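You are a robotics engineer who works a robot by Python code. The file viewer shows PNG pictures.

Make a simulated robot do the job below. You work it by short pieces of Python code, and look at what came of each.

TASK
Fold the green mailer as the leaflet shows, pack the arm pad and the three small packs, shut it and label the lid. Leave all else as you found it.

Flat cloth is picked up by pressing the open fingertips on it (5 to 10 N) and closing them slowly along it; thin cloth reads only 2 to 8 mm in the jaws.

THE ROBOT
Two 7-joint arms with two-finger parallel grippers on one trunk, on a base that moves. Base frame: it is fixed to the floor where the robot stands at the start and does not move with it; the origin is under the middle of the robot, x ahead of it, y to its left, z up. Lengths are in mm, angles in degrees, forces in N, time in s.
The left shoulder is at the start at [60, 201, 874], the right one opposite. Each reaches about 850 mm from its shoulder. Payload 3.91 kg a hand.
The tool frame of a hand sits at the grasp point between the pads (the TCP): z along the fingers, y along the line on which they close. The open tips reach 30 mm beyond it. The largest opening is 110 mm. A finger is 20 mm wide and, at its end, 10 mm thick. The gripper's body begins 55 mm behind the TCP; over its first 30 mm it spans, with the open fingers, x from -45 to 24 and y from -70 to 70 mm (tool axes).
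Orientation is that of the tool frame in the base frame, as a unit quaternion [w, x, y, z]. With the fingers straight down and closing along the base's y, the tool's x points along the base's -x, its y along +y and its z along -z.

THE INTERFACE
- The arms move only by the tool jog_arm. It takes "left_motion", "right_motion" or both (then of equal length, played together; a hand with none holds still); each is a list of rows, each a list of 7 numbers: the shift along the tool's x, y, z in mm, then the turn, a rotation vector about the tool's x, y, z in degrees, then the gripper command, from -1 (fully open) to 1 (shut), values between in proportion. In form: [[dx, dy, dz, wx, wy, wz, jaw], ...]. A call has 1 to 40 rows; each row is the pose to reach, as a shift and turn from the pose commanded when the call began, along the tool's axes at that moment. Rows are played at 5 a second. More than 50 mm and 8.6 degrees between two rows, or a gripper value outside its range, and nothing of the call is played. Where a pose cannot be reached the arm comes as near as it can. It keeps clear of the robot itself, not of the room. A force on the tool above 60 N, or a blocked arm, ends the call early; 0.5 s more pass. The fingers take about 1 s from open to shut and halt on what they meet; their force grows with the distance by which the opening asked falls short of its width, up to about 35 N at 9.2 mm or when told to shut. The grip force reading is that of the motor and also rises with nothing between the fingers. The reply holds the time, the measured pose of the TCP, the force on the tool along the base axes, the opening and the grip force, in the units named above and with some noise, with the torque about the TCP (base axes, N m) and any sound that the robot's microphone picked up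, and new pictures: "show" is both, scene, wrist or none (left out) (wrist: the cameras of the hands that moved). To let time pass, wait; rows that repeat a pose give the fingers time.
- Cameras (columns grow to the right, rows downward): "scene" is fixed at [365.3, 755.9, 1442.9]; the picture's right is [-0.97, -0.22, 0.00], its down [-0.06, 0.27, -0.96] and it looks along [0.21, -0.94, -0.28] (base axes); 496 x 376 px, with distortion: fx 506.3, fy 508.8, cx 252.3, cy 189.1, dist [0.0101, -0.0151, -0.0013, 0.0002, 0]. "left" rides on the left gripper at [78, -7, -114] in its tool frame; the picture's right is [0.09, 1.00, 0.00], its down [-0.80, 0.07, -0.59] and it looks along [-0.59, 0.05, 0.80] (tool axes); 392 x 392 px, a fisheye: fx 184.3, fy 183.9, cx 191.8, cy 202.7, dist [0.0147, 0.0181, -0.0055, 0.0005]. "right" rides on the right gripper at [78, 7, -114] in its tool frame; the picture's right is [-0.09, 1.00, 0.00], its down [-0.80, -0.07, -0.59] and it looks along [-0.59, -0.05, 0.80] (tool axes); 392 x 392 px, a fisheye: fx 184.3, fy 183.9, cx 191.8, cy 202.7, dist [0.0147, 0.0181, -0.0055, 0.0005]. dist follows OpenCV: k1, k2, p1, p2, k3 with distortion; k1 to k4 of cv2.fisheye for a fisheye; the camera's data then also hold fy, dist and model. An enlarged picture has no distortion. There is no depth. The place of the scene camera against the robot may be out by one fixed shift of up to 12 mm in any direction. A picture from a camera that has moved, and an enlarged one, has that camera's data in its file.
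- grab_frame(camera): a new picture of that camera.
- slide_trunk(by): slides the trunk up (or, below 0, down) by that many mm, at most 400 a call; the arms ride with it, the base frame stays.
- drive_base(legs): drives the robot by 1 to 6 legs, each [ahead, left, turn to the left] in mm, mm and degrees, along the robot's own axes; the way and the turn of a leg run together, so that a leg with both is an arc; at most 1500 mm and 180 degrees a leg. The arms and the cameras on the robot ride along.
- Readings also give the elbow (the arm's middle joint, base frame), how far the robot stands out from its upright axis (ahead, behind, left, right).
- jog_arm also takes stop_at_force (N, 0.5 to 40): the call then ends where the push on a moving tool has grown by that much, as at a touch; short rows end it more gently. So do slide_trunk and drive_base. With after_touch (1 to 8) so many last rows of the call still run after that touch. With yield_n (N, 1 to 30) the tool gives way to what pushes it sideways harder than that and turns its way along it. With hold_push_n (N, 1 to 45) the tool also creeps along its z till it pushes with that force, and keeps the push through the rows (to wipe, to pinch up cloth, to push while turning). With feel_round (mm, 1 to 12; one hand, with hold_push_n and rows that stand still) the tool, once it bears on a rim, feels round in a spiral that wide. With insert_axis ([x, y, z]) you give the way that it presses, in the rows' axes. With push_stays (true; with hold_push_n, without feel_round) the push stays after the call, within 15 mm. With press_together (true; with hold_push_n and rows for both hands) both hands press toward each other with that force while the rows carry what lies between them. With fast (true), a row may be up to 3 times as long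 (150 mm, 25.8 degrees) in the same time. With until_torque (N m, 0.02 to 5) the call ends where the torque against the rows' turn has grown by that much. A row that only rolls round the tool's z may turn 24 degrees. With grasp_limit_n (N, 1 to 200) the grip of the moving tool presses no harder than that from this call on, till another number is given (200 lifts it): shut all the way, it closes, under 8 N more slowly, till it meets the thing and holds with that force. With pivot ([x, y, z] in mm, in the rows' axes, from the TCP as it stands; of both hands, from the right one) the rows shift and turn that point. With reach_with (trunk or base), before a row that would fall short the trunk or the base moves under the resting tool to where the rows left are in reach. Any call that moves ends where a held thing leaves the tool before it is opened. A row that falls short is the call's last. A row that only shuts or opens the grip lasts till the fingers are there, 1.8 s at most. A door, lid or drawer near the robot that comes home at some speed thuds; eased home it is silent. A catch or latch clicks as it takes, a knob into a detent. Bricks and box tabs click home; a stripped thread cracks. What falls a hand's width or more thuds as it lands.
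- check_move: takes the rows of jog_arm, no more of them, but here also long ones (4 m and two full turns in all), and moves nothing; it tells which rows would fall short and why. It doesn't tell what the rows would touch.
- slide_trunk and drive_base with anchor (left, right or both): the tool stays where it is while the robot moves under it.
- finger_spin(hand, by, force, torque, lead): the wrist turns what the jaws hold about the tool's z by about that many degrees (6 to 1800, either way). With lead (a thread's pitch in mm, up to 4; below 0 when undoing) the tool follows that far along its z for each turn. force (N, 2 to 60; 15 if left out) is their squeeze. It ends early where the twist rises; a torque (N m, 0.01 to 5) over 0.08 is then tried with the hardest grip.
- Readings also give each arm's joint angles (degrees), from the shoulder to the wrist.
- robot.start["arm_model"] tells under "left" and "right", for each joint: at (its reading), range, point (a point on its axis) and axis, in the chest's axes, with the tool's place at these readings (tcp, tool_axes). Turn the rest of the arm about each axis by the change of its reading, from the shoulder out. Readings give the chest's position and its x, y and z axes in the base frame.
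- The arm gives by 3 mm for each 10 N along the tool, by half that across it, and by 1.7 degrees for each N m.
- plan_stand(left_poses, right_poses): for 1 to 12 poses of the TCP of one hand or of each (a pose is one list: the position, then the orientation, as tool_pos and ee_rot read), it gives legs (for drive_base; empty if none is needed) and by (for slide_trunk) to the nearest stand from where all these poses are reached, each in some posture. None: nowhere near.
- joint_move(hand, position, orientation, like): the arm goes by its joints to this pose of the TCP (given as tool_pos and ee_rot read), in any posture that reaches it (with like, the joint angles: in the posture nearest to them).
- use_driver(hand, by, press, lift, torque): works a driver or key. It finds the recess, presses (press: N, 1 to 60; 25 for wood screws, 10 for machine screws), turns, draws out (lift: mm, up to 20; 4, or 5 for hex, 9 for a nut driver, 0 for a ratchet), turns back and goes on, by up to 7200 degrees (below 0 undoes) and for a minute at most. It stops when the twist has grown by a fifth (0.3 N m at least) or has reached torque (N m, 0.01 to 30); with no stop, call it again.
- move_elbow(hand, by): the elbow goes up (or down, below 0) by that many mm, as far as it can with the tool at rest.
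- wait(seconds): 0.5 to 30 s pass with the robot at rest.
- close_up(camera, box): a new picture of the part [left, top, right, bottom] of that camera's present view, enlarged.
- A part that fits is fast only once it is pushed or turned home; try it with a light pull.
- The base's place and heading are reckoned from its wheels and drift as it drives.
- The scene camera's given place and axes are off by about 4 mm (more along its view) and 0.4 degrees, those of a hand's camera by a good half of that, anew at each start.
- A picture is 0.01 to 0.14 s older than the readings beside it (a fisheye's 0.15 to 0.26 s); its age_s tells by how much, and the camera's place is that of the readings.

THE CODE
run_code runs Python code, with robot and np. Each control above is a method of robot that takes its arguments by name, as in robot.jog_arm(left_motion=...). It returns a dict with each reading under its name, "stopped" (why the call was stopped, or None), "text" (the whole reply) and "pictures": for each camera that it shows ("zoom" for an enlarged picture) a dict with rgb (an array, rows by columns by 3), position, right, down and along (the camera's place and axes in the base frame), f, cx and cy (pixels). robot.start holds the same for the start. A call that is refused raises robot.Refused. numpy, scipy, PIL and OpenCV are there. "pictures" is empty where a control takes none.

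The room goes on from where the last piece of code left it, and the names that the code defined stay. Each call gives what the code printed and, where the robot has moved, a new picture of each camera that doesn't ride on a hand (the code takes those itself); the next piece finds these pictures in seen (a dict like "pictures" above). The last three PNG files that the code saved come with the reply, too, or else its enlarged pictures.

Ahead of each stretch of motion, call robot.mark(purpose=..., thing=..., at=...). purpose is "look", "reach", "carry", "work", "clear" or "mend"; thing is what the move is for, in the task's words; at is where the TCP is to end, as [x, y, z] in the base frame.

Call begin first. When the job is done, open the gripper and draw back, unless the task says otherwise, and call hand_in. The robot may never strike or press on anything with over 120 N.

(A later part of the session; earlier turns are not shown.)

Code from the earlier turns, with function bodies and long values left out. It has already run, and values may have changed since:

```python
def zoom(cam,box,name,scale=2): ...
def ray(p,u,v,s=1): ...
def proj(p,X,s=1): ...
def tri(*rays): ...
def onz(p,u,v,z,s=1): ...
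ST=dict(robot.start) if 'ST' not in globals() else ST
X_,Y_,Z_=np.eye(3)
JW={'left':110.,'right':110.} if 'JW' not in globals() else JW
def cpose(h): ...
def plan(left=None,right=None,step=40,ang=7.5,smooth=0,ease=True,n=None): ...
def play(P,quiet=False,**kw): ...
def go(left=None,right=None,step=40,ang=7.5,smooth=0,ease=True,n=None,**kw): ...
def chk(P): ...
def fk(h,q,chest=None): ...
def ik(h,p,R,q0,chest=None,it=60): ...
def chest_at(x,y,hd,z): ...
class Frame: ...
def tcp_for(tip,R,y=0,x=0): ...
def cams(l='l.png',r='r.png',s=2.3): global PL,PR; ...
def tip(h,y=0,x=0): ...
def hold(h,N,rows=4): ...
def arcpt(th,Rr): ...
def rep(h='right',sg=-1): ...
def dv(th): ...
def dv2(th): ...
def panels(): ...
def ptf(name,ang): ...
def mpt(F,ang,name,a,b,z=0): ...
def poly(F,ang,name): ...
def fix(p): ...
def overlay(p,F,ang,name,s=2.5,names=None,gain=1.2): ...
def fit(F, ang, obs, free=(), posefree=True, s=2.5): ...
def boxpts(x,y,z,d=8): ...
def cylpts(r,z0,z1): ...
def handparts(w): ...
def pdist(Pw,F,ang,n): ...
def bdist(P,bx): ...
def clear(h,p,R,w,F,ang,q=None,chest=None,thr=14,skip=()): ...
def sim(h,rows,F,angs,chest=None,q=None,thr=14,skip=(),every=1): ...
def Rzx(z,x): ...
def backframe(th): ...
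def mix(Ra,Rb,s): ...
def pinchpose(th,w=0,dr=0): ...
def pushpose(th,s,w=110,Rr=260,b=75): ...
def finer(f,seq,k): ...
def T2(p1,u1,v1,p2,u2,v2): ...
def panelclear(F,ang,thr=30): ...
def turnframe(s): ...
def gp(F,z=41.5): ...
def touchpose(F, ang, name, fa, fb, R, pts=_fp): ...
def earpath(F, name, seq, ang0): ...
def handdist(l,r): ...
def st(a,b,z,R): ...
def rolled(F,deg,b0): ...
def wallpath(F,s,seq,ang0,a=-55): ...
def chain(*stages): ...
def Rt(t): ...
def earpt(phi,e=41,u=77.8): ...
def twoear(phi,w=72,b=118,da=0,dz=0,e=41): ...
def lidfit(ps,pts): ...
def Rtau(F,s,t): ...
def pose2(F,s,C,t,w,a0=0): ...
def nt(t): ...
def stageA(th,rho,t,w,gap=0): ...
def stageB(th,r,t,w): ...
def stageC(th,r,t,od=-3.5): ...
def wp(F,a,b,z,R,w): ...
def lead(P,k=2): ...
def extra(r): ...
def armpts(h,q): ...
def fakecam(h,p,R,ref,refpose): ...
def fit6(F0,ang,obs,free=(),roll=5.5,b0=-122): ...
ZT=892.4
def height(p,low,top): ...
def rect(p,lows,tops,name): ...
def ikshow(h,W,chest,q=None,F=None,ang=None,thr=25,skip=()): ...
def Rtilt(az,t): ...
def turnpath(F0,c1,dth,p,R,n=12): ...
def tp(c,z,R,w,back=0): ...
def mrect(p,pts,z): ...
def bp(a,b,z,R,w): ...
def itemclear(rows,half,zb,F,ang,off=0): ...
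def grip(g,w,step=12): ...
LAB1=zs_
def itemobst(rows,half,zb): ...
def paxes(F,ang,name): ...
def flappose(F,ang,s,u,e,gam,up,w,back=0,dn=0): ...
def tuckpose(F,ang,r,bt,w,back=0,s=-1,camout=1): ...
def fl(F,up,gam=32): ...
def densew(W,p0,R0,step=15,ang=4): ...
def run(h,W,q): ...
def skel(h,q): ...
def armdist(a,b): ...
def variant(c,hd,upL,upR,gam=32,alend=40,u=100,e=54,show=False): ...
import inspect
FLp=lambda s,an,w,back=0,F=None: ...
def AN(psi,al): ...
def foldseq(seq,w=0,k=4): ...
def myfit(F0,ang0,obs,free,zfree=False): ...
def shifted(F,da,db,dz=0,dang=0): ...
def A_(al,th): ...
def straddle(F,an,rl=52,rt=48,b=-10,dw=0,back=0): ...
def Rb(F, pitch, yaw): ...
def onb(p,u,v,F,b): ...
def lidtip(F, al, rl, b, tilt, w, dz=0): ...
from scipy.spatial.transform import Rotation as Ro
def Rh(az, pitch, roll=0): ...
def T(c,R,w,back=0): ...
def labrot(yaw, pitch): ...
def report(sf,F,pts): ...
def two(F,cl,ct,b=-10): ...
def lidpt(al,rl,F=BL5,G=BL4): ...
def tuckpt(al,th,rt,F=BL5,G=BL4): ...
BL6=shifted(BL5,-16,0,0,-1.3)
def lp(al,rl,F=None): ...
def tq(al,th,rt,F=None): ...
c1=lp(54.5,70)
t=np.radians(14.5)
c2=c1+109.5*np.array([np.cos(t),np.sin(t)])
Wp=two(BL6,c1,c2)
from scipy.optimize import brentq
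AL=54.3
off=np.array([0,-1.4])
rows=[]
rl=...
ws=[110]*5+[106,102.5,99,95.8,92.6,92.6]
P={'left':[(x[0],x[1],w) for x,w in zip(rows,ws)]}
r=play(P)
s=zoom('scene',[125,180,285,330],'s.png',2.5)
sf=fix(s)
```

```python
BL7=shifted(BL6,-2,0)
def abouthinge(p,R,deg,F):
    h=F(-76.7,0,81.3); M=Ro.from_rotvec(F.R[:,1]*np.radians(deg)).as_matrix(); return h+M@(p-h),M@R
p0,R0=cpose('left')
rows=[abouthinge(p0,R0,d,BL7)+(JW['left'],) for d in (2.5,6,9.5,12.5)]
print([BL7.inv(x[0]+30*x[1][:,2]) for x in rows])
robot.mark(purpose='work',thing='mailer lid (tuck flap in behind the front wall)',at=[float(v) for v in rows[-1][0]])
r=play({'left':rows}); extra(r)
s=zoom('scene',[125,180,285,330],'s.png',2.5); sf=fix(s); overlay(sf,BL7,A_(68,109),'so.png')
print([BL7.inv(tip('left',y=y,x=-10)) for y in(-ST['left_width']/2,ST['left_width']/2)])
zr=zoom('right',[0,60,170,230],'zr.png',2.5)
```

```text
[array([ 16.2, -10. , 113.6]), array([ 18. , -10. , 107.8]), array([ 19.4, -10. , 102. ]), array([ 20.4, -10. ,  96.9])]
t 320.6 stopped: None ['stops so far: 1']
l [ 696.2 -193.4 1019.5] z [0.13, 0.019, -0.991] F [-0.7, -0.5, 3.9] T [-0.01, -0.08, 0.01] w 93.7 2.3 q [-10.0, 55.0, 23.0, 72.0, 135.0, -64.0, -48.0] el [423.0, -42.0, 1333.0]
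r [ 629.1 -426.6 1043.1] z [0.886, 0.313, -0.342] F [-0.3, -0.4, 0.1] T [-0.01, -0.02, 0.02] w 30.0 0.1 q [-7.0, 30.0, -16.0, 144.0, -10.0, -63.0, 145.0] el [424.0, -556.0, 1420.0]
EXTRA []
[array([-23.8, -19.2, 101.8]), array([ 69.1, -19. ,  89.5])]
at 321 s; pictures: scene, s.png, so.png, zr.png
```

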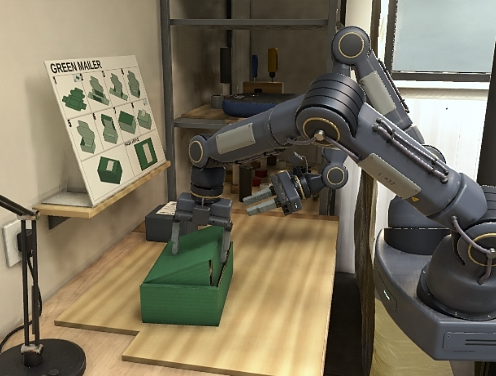

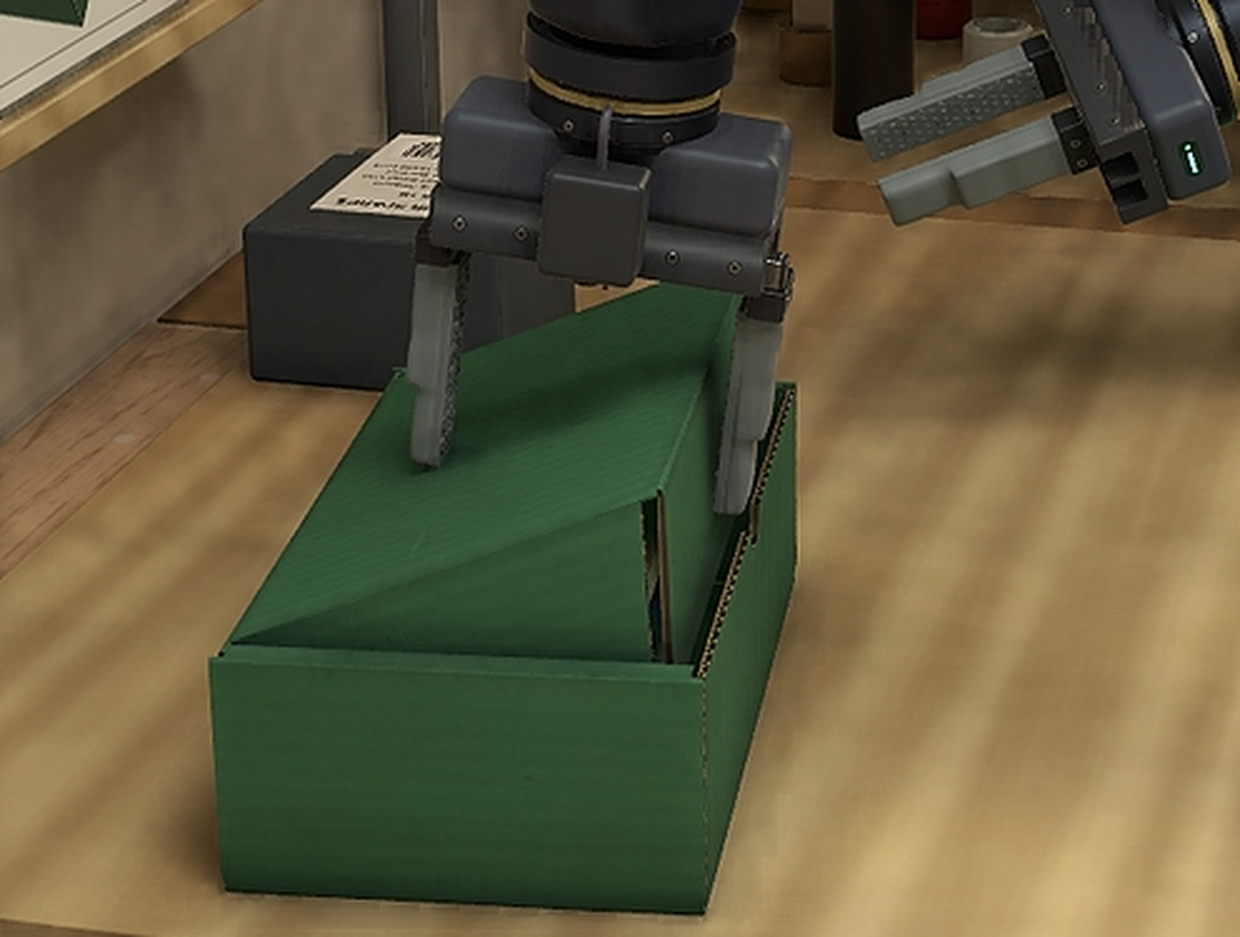

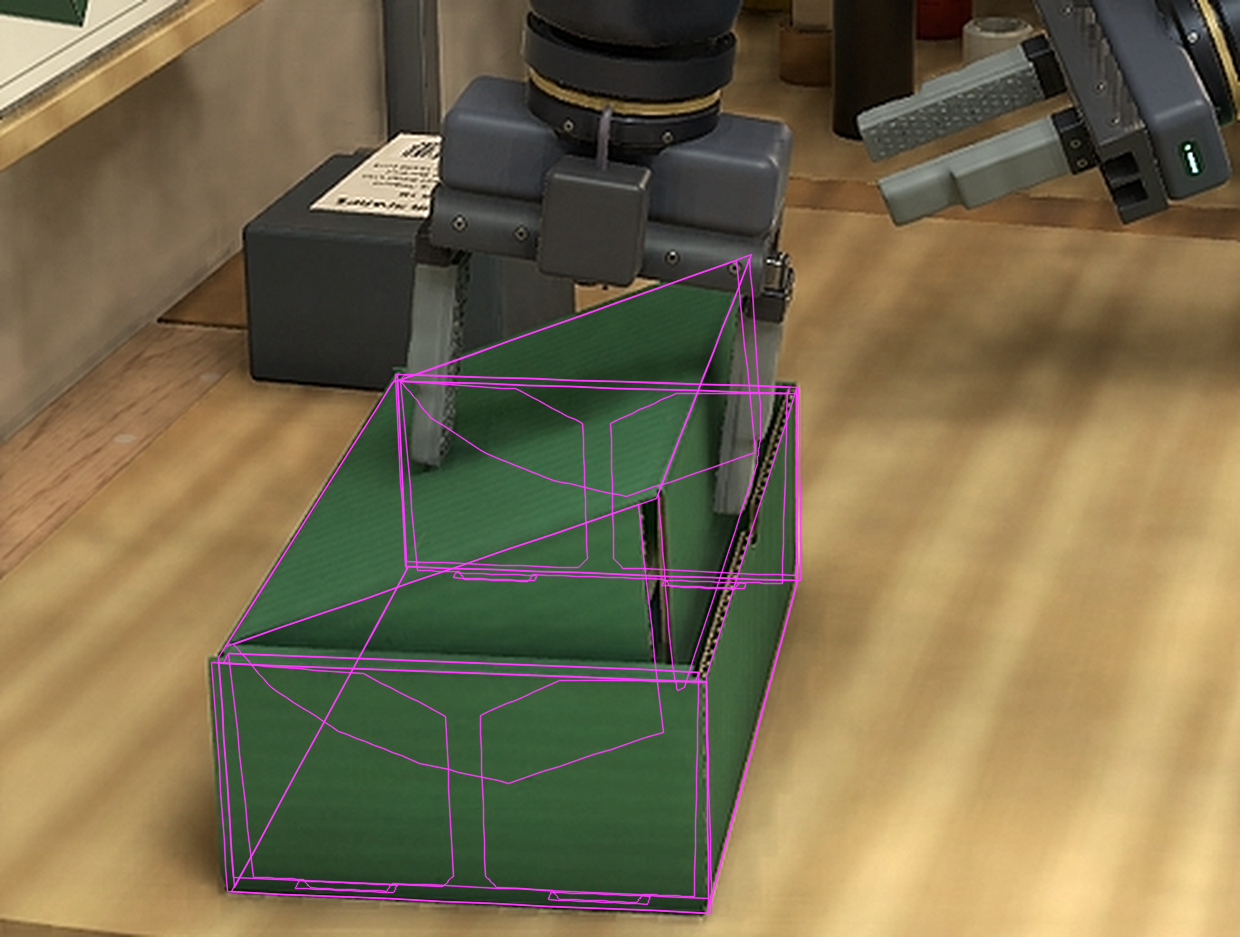

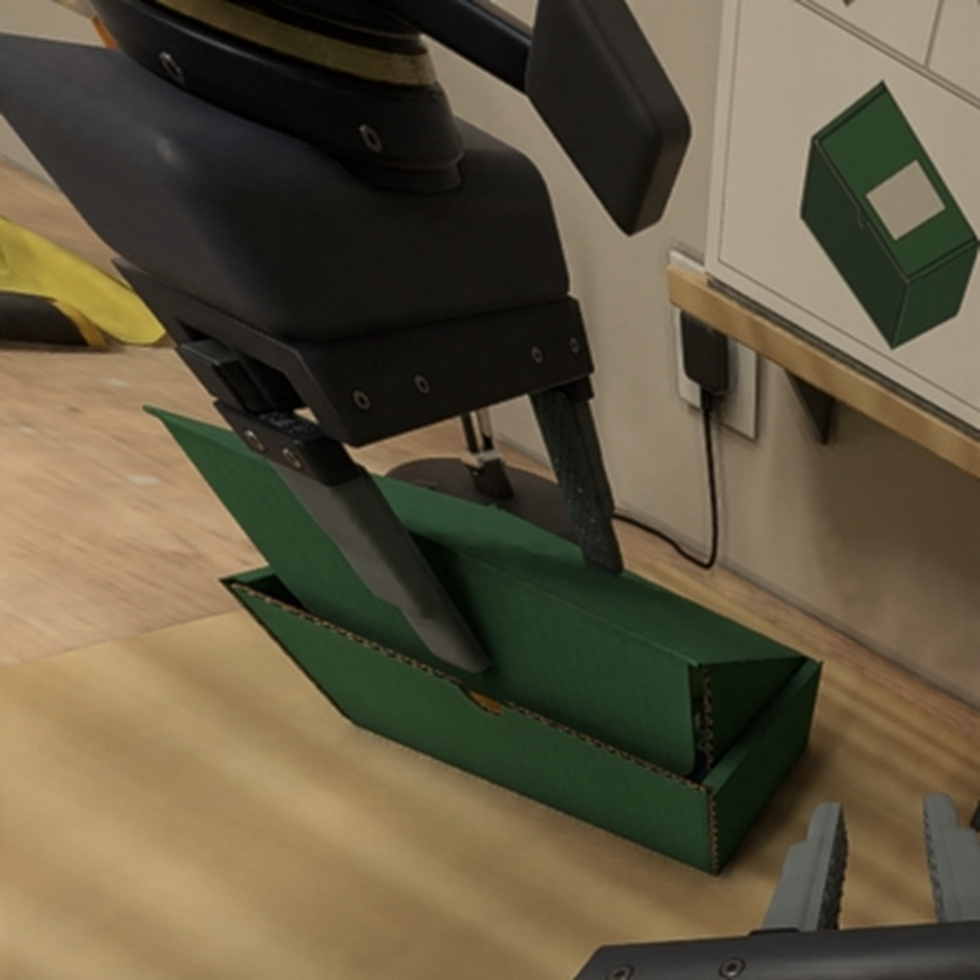

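```python
def onlid(F,a,z,tilt,w,b=-10):
    t=np.radians(tilt); return two(F,np.array([a,z]),np.array([a,z])+w*np.array([np.cos(t),np.sin(t)]),b)
rows=[onlid(BL7,-24,101.5,-5.5,99),onlid(BL7,-23,99,-3,106),onlid(BL7,-21.5,95,-1,110),onlid(BL7,-20,90,1,110),onlid(BL7,-19,85.5,2,110),onlid(BL7,-18,82,2,110),onlid(BL7,-18,80.3,2,110),onlid(BL7,-18,80.3,2,110)]
P={'left':[(x[0],x[1],110) for x in rows]}
robot.mark(purpose='work',thing='mailer lid (press it shut)',at=[float(v) for v in rows[-1][0]])
r=play(P); extra(r)
AC=A_(90,90)
s=zoom('scene',[125,180,285,330],'s.png',2.5); sf=fix(s); overlay(sf,BL7,AC,'so.png')
print([BL7.inv(tip('left',y=y,x=-10)) for y in(-ST['left_width']/2,ST['left_width']/2)])
zr=zoom('right',[0,60,170,230],'zr.png',2.5)
```

```text
t 322.2 stopped: None ['stops so far: 1']
l [ 687.7 -194.1 1008.2] z [-0.021, -0.003, -1.0] F [2.9, -0.3, 7.3] T [0.04, -0.52, -0.02] w 109.9 0.5 q [-9.0, 59.0, 24.0, 67.0, 139.0, -72.0, -52.0] el [435.0, -43.0, 1313.0]
r [ 628.9 -426.7 1043.3] z [0.885, 0.314, -0.343] F [-0.2, -0.6, -0.4] T [-0.03, -0.02, 0.01] w 30.0 0.0 q [-8.0, 30.0, -16.0, 144.0, -10.0, -63.0, 145.0] el [424.0, -556.0, 1420.0]
EXTRA []
[array([-19.3, -19.5,  82.9]), array([ 90.6, -19.7,  85.3])]
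at 322 s; pictures: scene, s.png, so.png, zr.png
```

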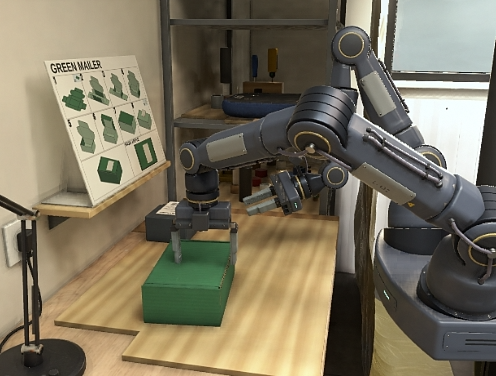

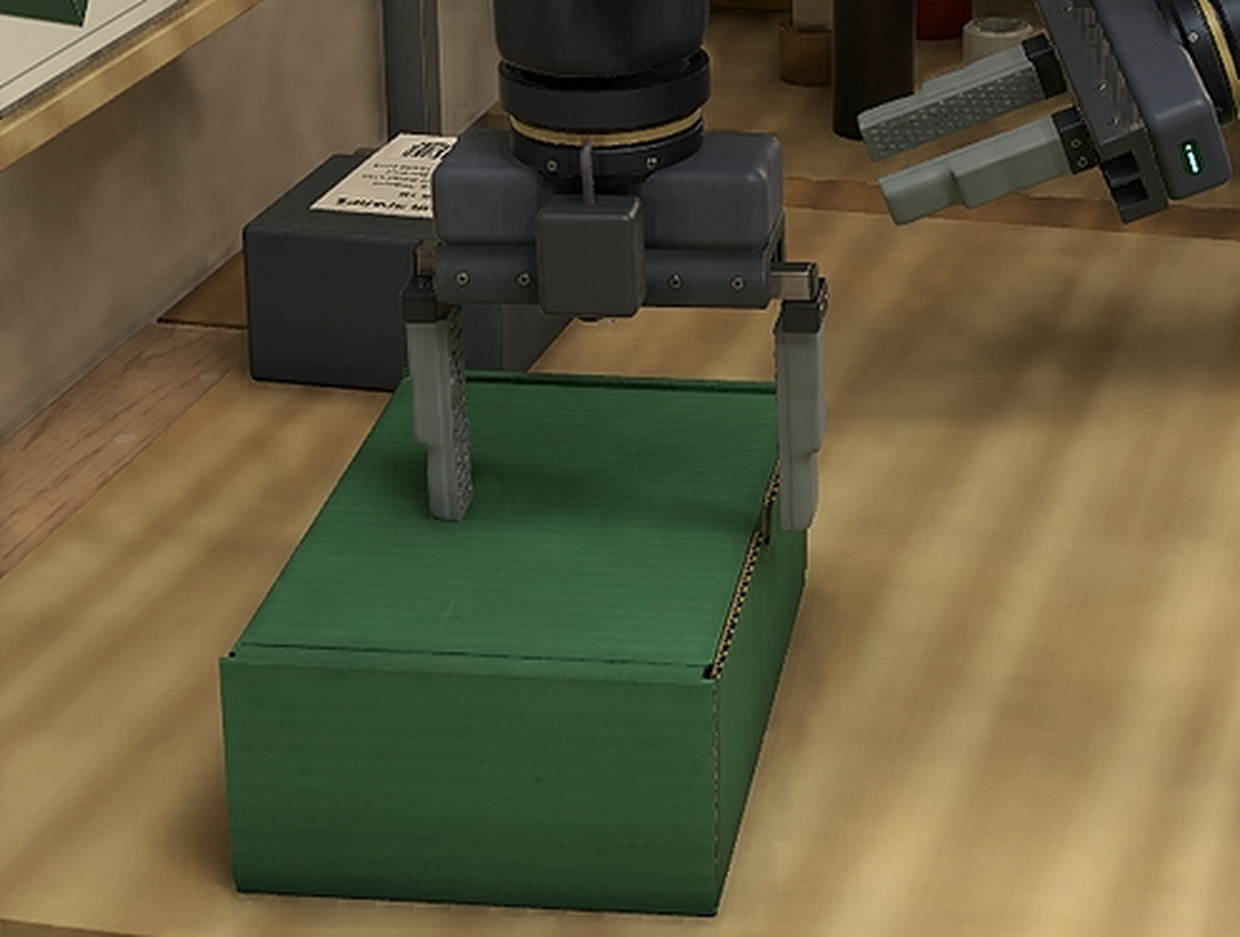

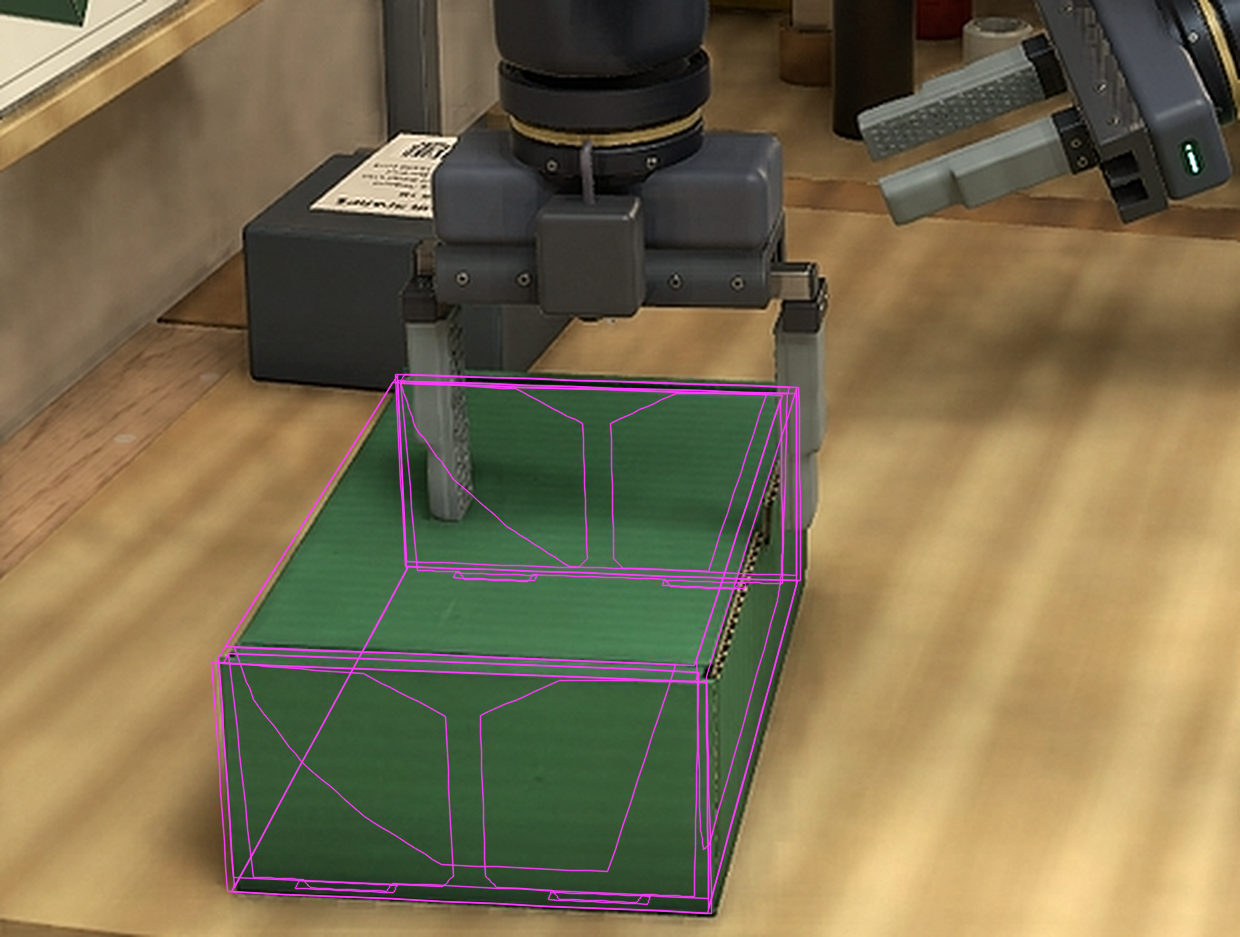

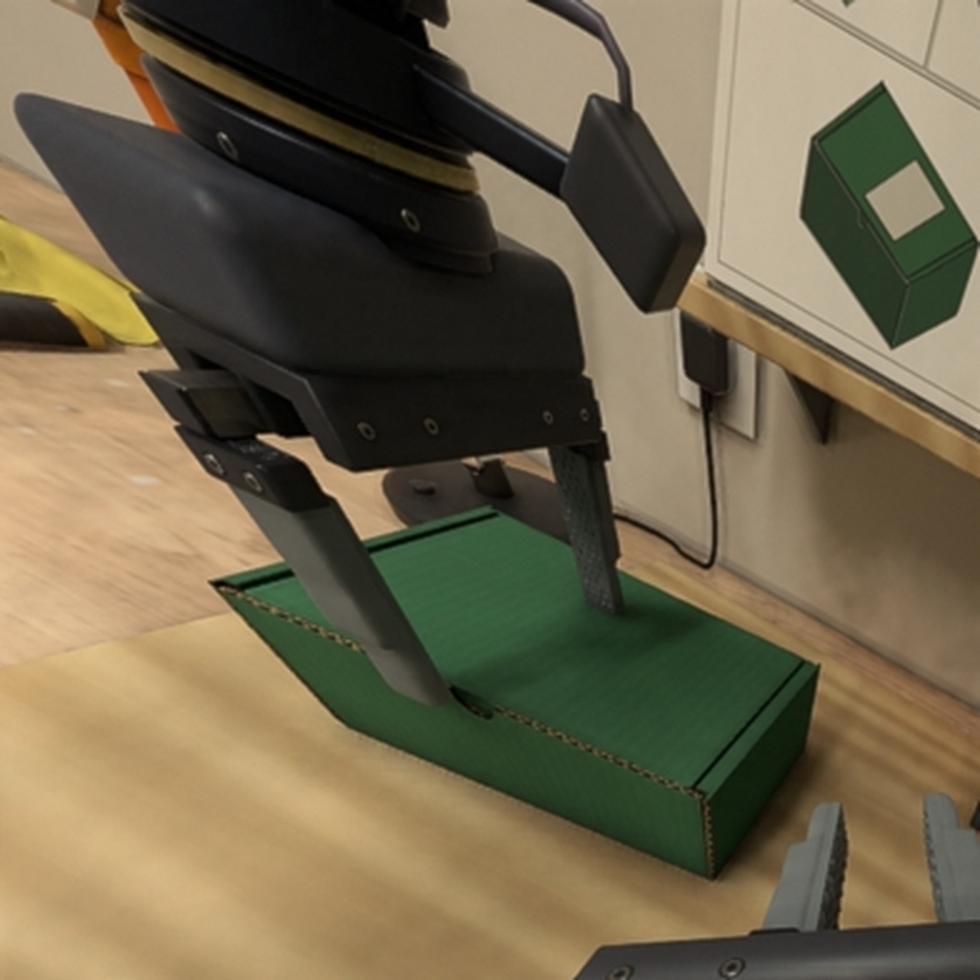

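```python
za=zoom('right',[245,15,335,95],'za.png',2.5)
zb=zoom('right',[155,0,235,50],'zb.png',2.5)
zc=zoom('right',[220,115,320,210],'zc.png',2.5)
```

```text
at 322 s; pictures: za.png, zb.png, zc.png
```

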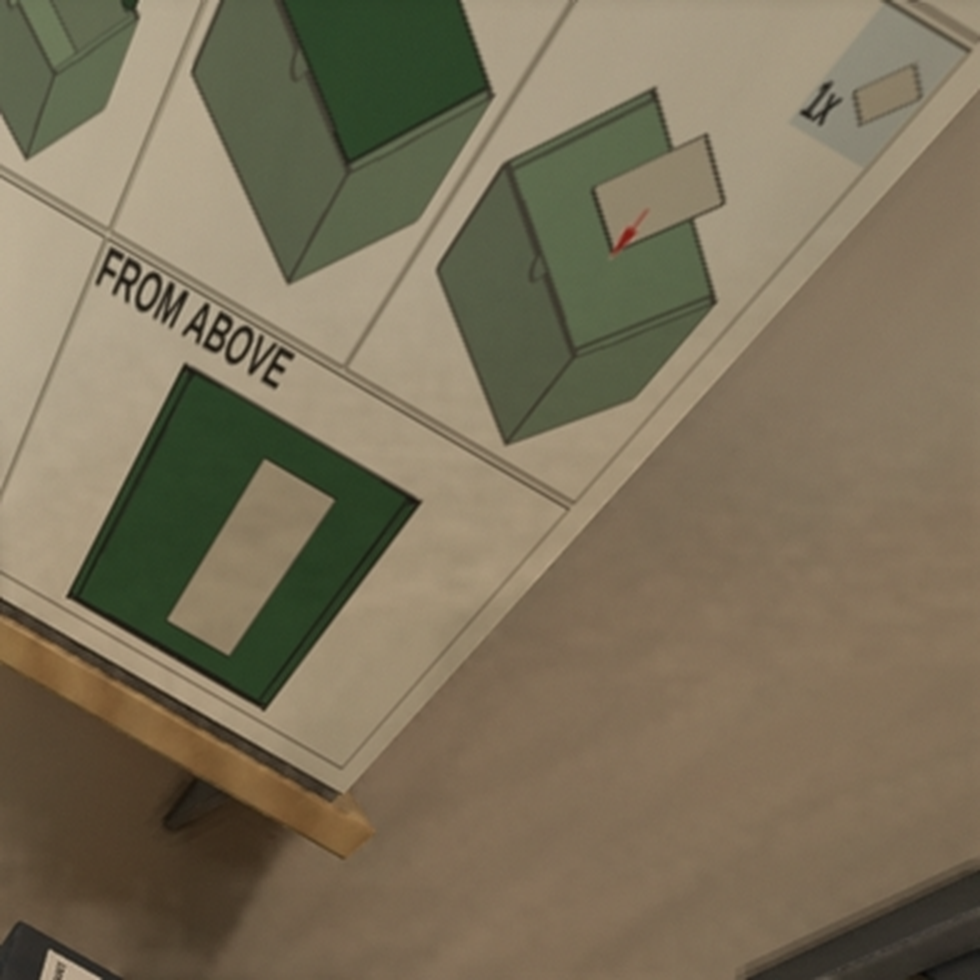

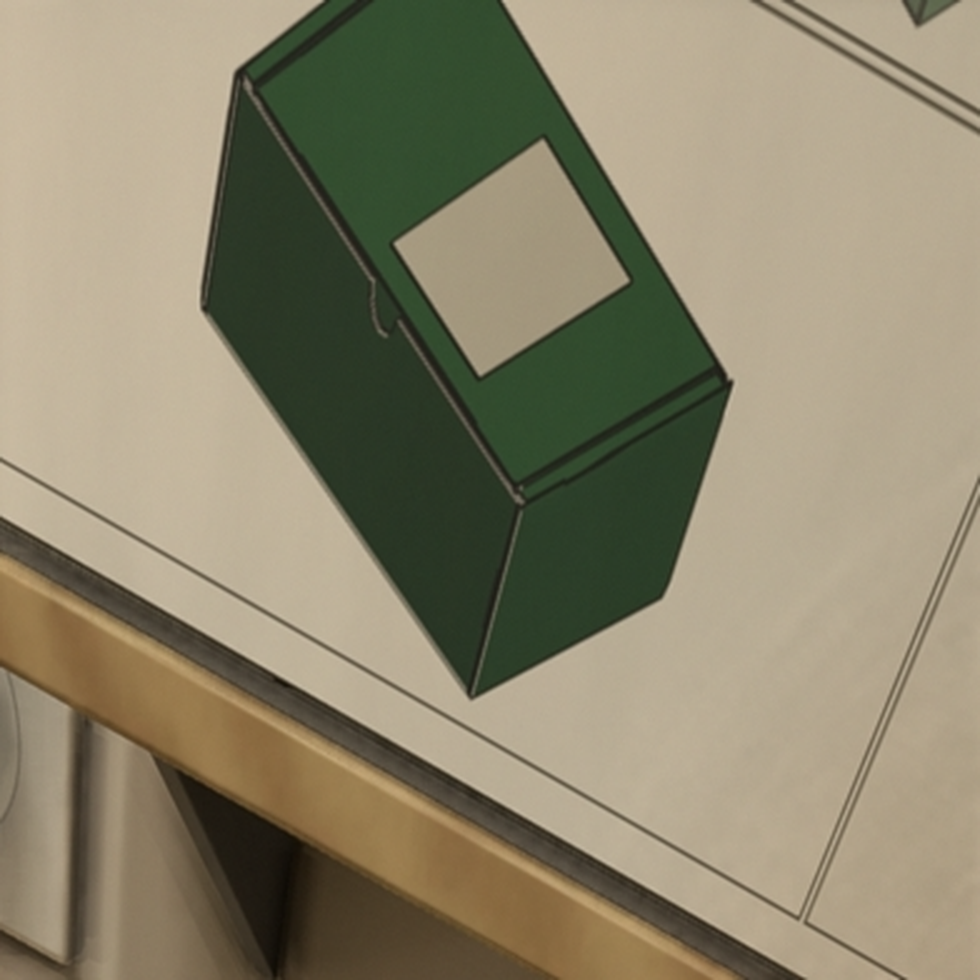

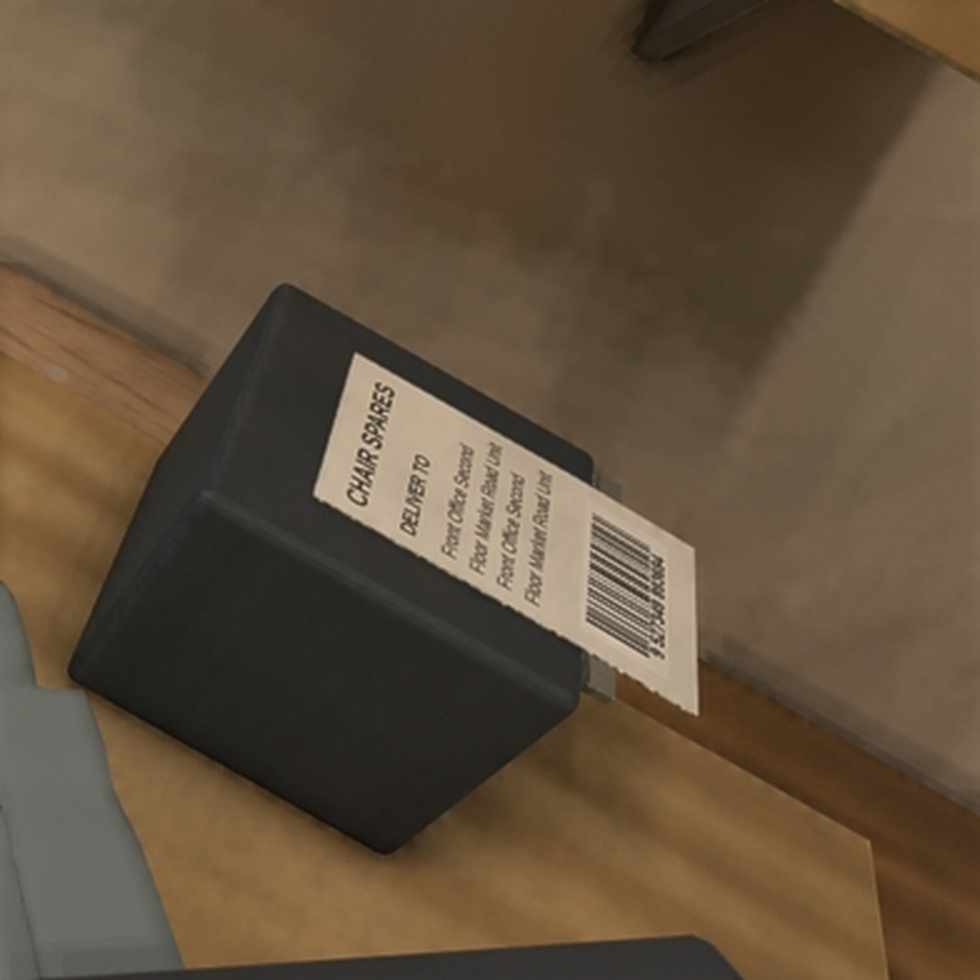

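```python
import cv2
src=np.float32([[186,365],[421,502],[265,709],[67,597]]); dst=np.float32([[-79,-122],[-79,122],[79,122],[79,-122]])
Hh=cv2.getPerspectiveTransform(src,dst); q=cv2.perspectiveTransform(np.float32([[[264,459],[335,499],[230,657],[167,621]]]),Hh)[0]; print(q,q.mean(0))
LC={'near+':((314,495),(668,434)),'far+':((355,352),(797,575)),'farfree':((695,548),(438,556)),'nearfree':((699,716),(103,399))}
for k,(a,b) in LC.items():
    print(k,onz(zc,*a,971,2.5),tri(ray(zc,*a,2.5),ray(LAB1,*b,2.5)))
print('plate',tri(ray(zc,612,699,2.5),ray(LAB1,155,360,2.5)))
print('bottom corners',onz(zc,385,853,ZT,2.5),onz(zc,70,672,ZT,2.5))
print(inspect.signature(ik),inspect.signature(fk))
ZC=zc
```

```text
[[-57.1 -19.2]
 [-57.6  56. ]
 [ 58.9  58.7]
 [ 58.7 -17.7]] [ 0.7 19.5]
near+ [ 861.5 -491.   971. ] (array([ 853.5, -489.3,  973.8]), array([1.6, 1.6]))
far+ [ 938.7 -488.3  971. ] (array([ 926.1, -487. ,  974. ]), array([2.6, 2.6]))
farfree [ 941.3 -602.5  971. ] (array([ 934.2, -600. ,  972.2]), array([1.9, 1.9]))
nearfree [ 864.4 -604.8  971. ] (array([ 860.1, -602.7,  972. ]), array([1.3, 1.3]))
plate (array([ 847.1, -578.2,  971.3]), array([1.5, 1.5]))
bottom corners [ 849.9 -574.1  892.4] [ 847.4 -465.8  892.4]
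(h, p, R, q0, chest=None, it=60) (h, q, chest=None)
at 322 s; pictures: none, as the robot has not moved
```

```python
BL8=shifted(BL7,3,0); print(BL8.c,BL8.ang)
o=ik('right',*cpose('right')[:2],np.array(ST['right_joint angles'])); print(type(o),o)
o=fk('right',np.array(ST['right_joint angles'])); print([np.shape(x) for x in o],o[0],o[2] if len(o)>2 else None)
```

```text
[ 720.8 -199.   894.1] -171.8
<class 'tuple'> (array([ -7. ,  30.4, -16.4, 143.2, -10. , -62.8, 144.7]), np.float64(0.0471439520834178), array([[ 232.3, -460.1,  984.8],
       [ 244.1, -514. , 1136. ],
       [ 299. , -526.7, 1220.2],
       [ 427. , -556.5, 1417.1],
       [ 433.7, -535.7, 1319.6],
       [ 448.1, -491.5, 1112.6],
       [ 510.3, -470.1, 1088.6]]))
[(3,), (3, 3), (7, 3), (7, 3)] [ 627.4 -424.9 1043.9] [[ 232.3 -460.1  984.8]
 [ 244.1 -514.  1136. ]
 [ 298.5 -526.5 1220.6]
 [ 425.3 -555.9 1418.3]
 [ 431.8 -534.5 1320.9]
 [ 445.8 -489.1 1114.1]
 [ 507.8 -467.2 1090.2]]
at 322 s; pictures: none, as the robot has not moved
```

```python
LIM=np.array(robot.start['arm_model']['right']['range'])
rng=np.random.default_rng(0)
def sols(h,p,R,N=120):
    out=[]
    for i in range(N):
        q0=LIM[:,0]*0.8+rng.random(7)*(LIM[:,1]-LIM[:,0])*0.8
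        q,e,pts=ik(h,p,R,q0)
        if e<1: out.append((q,pts[3],np.min(np.minimum(q-LIM[:,0],LIM[:,1]-q))))
    return out
def show(h,W,k=7):
    S=[s_ for s_ in sols(h,W[0],W[1]) if s_[2]>4]; S.sort(key=lambda s_:-s_[1][2]); seen_=[]
    for q,el,m in S:
        if all(np.abs(q-x).max()>22 for x in seen_):
            seen_.append(q); print('  ',np.round(q),np.round(el),round(m))
        if len(seen_)>=k: break
    return S
for az in (45,58):
    RL=Rh(az,3,-90); G0=T((897,-590,971.5),RL,30); print('pick',az,G0[0]-205*RL[:,2]); show('right',G0)
    Pl=wp(BL8,45,19,104,labrot(-83.3,9)@RL,0); print('place',Pl[0]-205*Pl[1][:,2]); show('right',Pl)
```

```text
pick 45 [ 731.1 -755.9  983.8]
   [ 33.  65. -17.  60. 102.  75. -48.] [ 539. -661. 1211.] 40
   [ 31.  66. -21.  59. -76. -77. 133.] [ 543. -652. 1211.] 38
   [ 44.  64.   7.  59.  83.  64. -48.] [ 510. -713. 1200.] 51
   [ 23.  70. -40.  59. 120.  86. -44.] [ 563. -606. 1200.] 29
   [ 22.  71. -43.  59. -58. -87. 137.] [ 566. -598. 1196.] 28
   [  50.   66.   19.   59. -107.  -58.  133.] [ 494. -736. 1186.] 39
   [ 56.  68.  33.  59.  60.  52. -44.] [ 476. -758. 1163.] 50
place [ 498.7  -78.3 1036.2]
   [ -55.   81.  -19.   75.  -73.   85. -136.] [ 382. -239. 1277.] 30
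   [-47.  80.  -7.  75.  97. -93.  46.] [ 420. -261. 1276.] 22
   [-62.  84. -30.  75. 117. -77.  41.] [ 344. -219. 1268.] 34
   [ -38.   80.    7.   75.  -95.  102. -134.] [ 463. -289. 1263.] 13
   [ -32.   81.   16.   75.   77. -109.   45.] [ 489. -308. 1247.] 6
   [ -71.   92.  -47.   75.  -44.   67. -147.] [ 287. -194. 1235.] 25
   [-78. 103. -64.  75. 159. -59.  20.] [ 239. -179. 1178.] 5
pick 58 [ 772.6 -789.   983.8]
   [ 37.  74. -16.  38. -90. -84. 146.] [ 543. -670. 1159.] 26
   [ 36.  74. -19.  38.  93.  86. -34.] [ 546. -665. 1159.] 29
   [ 43.  73.   3.  38.  73.  78. -33.] [ 527. -699. 1153.] 36
   [  44.   73.    7.   38. -111.  -77.  147.] [ 524. -703. 1151.] 25
   [ 30.  77. -42.  38. 114.  93. -32.] [ 562. -629. 1149.] 22
   [ 29.  78. -44.  38. -64. -94. 148.] [ 563. -625. 1147.] 21
   [ 50.  75.  26.  38.  51.  72. -29.] [ 506. -727. 1134.] 36
place [ 471.1 -123.4 1041.4]
   [-53.  75. -14.  90.  92. -79.  53.] [ 390. -262. 1309.] 36
   [ -49.   74.   -8.   90.  -92.   83. -127.] [ 411. -275. 1307.] 32
   [-69.  82. -36.  90. 111. -60.  49.] [ 302. -217. 1286.] 36
   [-35.  74.  10.  90.  74. -97.  51.] [ 474. -317. 1286.] 18
   [ -30.   75.   17.   90. -111.  103. -131.] [ 496. -333. 1271.] 12
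at 322 s; pictures: none, as the robot has not moved
```

```python
def Rside(F,t):
    # fingers down, leaning their tips toward +b by t; camera on the +b side
    t=np.radians(t); z=np.sin(t)*F.R[:,1]-np.cos(t)*Z_; x=np.cos(t)*F.R[:,1]+np.sin(t)*Z_; return Rzx(z,x)
AZ=50; RL=Rh(AZ,3,-90)
H0=T((836,-598,972),RL,28)
pl,Rl=cpose('left')
WLw=[(pl+np.array([0,0,22.]),Rl,110),wp(BL8,-40,-38,165,Rside(BL8,28),0)]
WR=[T((752,-528,1005),Rh(36,11,-62),28),H0]
P=plan(left=WLw,right=WR,smooth=1,ang=7.5); print(len(P['left'])); chk(P)
q=sim('right',P['right'],BL8,[AC]*40,thr=30,every=1)
q=sim('left',P['left'],BL8,[AC]*40,thr=30,every=2)
print([round(float(x[2])) for x in P['left']])
```

```text
12
every row is in reach
0 [ 639. -439. 1040.] q [ -4  31 -18 142 -17 -64 144]  el [ 434. -562. 1412.] []
1 [ 655. -458. 1034.] q [  0  33 -21 138 -28 -66 142]  el [ 445. -571. 1402.] []
2 [ 671. -477. 1029.] q [  4  35 -24 134 -37 -67 140]  el [ 455. -580. 1392.] []
3 [ 686. -496. 1024.] q [  8  37 -27 128 -46 -69 139]  el [ 465. -587. 1381.] []
4 [ 702. -514. 1019.] q [ 11  39 -29 123 -53 -71 138]  el [ 476. -594. 1369.] []
5 [ 718. -533. 1014.] q [ 13  41 -30 116 -59 -74 136]  el [ 486. -600. 1356.] []
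6 [ 735. -551. 1008.] q [ 16  45 -32 109 -64 -77 135]  el [ 498. -606. 1339.] []
7 [ 755. -568. 1000.] q [ 19  49 -32 101 -67 -81 133]  el [ 513. -613. 1316.] []
8 [ 774. -585.  991.] q [ 22  53 -32  92 -70 -84 131]  el [ 525. -621. 1290.] []
9 [ 794. -602.  983.] q [ 25  58 -32  82 -72 -87 130]  el [ 535. -630. 1263.] ['f-/stand:17']
10 [ 809. -614.  977.] q [ 27  62 -32  74 -73 -89 129]  el [ 541. -638. 1240.] ['f+/stand:27', 'f+/label:24', 'f-/stand:15', 'f-/label:20', 'body/table:29', 'body/rack:26']
11 [ 817. -621.  974.] q [ 29  64 -32  69 -73 -90 129]  el [ 544. -642. 1227.] ['f+/stand:25', 'f+/label:18', 'f-/stand:16', 'f-/label:13', 'body/table:26', 'body/rack:16']
0 [ 687. -194. 1016.] q [ -9  59  25  66 140 -74 -52]  el [ 436.  -44. 1314.] ['f+/front:15', 'f+/lid:18', 'f+/tuck:18', 'f-/lid:5']
2 [ 695. -187. 1036.] q [ -7  58  27  63 142 -75 -55]  el [ 431.  -34. 1316.] ['f+/lid:29', 'f-/lid:26']
4 [ 710. -176. 1048.] q [ -4  58  29  60 145 -75 -60]  el [ 429.  -17. 1310.] []
6 [ 724. -165. 1060.] q [ -1  59  32  56 148 -76 -64]  el [ 429.   -3. 1301.] []
8 [ 738. -154. 1072.] q [  2  60  35  51 151 -77 -69]  el [ 430.    8. 1290.] []
10 [ 750. -144. 1083.] q [  4  62  38  47 154 -79 -72]  el [ 433.   16. 1278.] []
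11 [ 753. -142. 1086.] q [  5  62  39  45 154 -79 -73]  el [ 434.   17. 1275.] []
[110, 107, 96, 84, 72, 60, 49, 37, 25, 13, 5, 0]
at 322 s; pictures: scene
```

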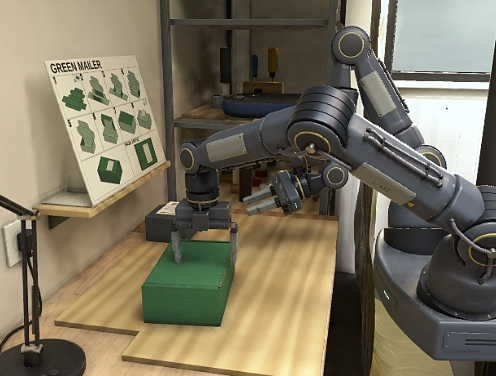

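```python
robot.mark(purpose='reach',thing='label (its free end on the dispenser)',at=[float(v) for v in H0[0]])
r=play(P); extra(r)
cams('l.png','r.png',2.5)
s=zoom('scene',[125,180,285,330],'s.png',2.5); sf=fix(s)
```

```text
t 325.6 stopped: None ['stops so far: 1']
l [ 753.2 -141.9 1082.8] z [0.065, -0.457, -0.887] F [0.2, -0.1, -0.5] T [0.01, 0.04, 0.01] w 0.0 27.5 q [8.0, 65.0, 50.0, 46.0, 144.0, -82.0, -69.0] el [433.0, 31.0, 1256.0]
r [ 816.4 -616.9  971.6] z [0.64, 0.767, -0.05] F [-0.8, 0.7, 0.1] T [-0.04, 0.01, -0.04] w 28.8 0.0 q [29.0, 63.0, -31.0, 70.0, -74.0, -90.0, 128.0] el [539.0, -644.0, 1226.0]
EXTRA []
at 326 s; pictures: scene, l.png, r.png, s.png
```

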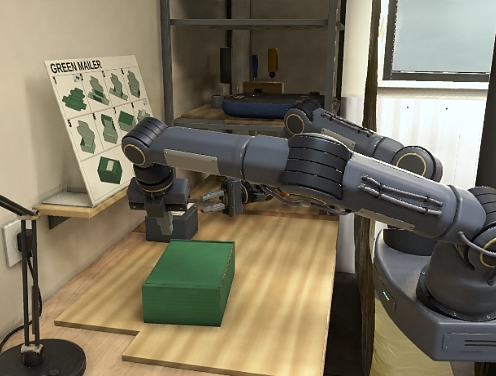

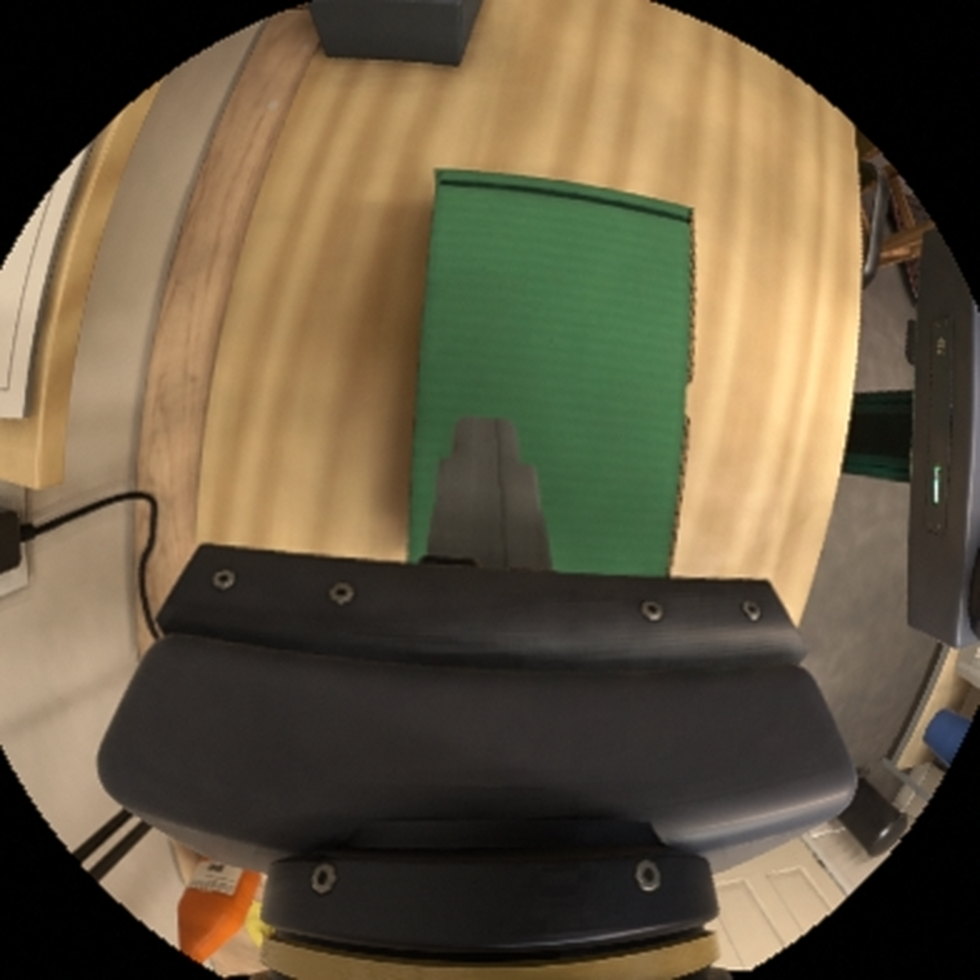

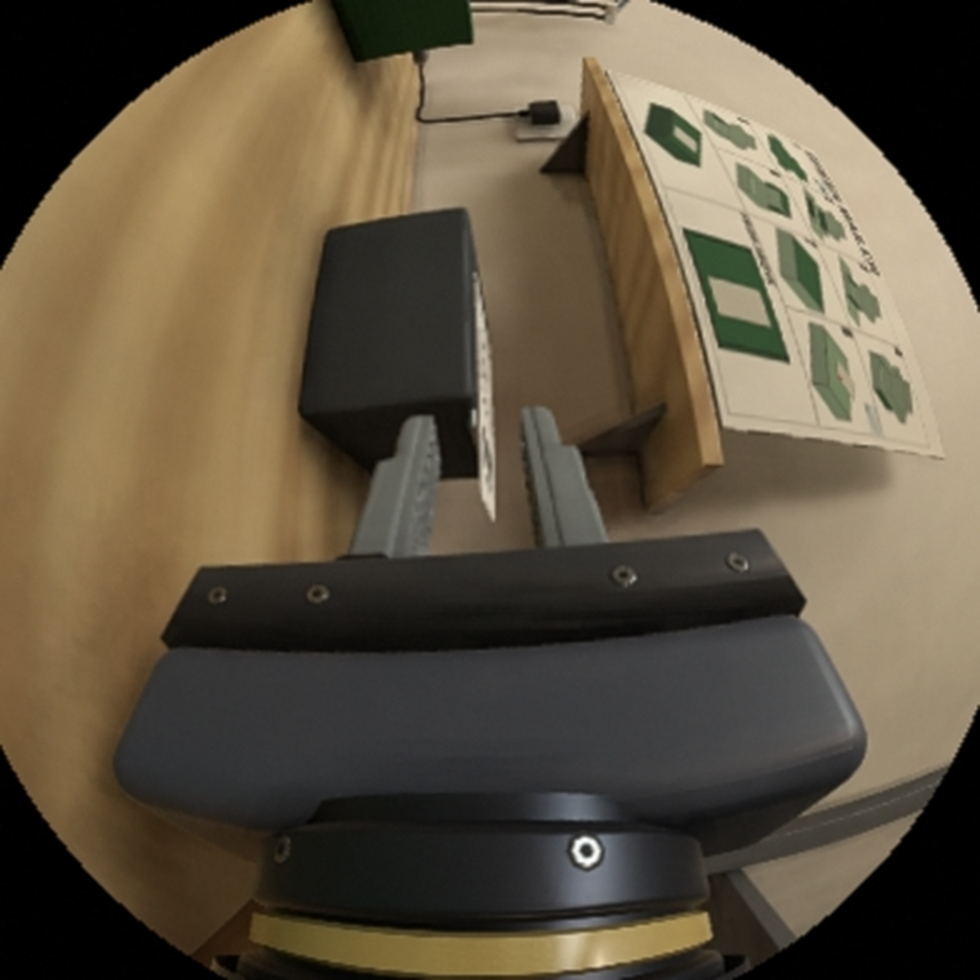

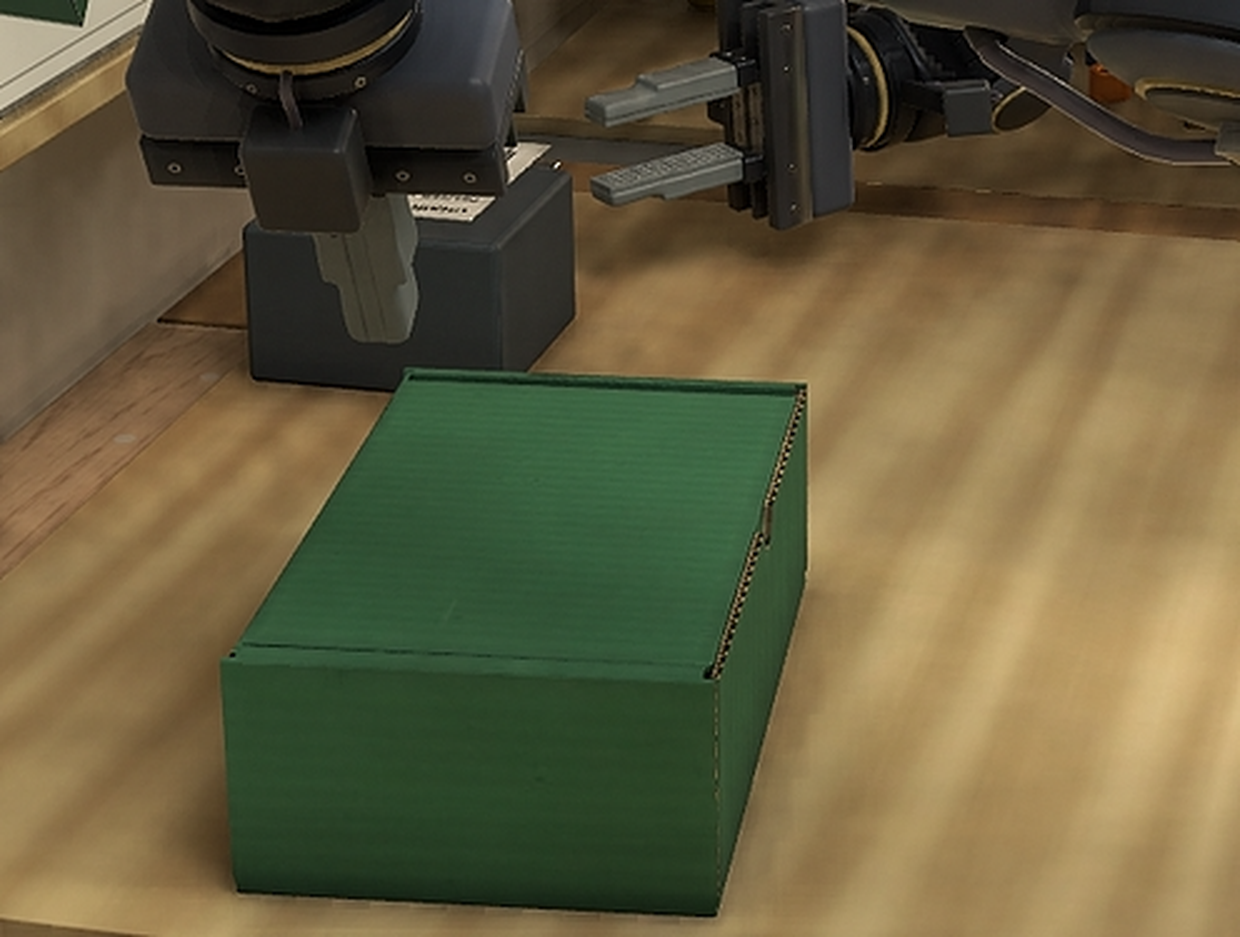

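```python
zd=zoom('right',[155,140,235,220],'zd.png',2.5)
ze=zoom('right',[140,75,250,225],'ze.png',2.5)
for y in (-14.4,14.4):
    for x in (-10,10):
        q=tip('right',y=y,x=x); print(y,x,q,np.array(proj(zd,q)).ravel()*2.5)
zl=zoom('left',[150,50,300,240],'zl.png',2.5); ZL0=zl; SF0=sf
```

```text
-14.4 -10 [ 842.7 -600.8  955.6] [270.9 612.2]
-14.4 10 [ 827.4 -588.   955.8] [233.3 382.2]
14.4 -10 [ 843.8 -599.8  984.4] [635.2 584.5]
14.4 10 [ 828.5 -587.   984.6] [624.9 350.2]
at 326 s; pictures: zd.png, ze.png, zl.png
```

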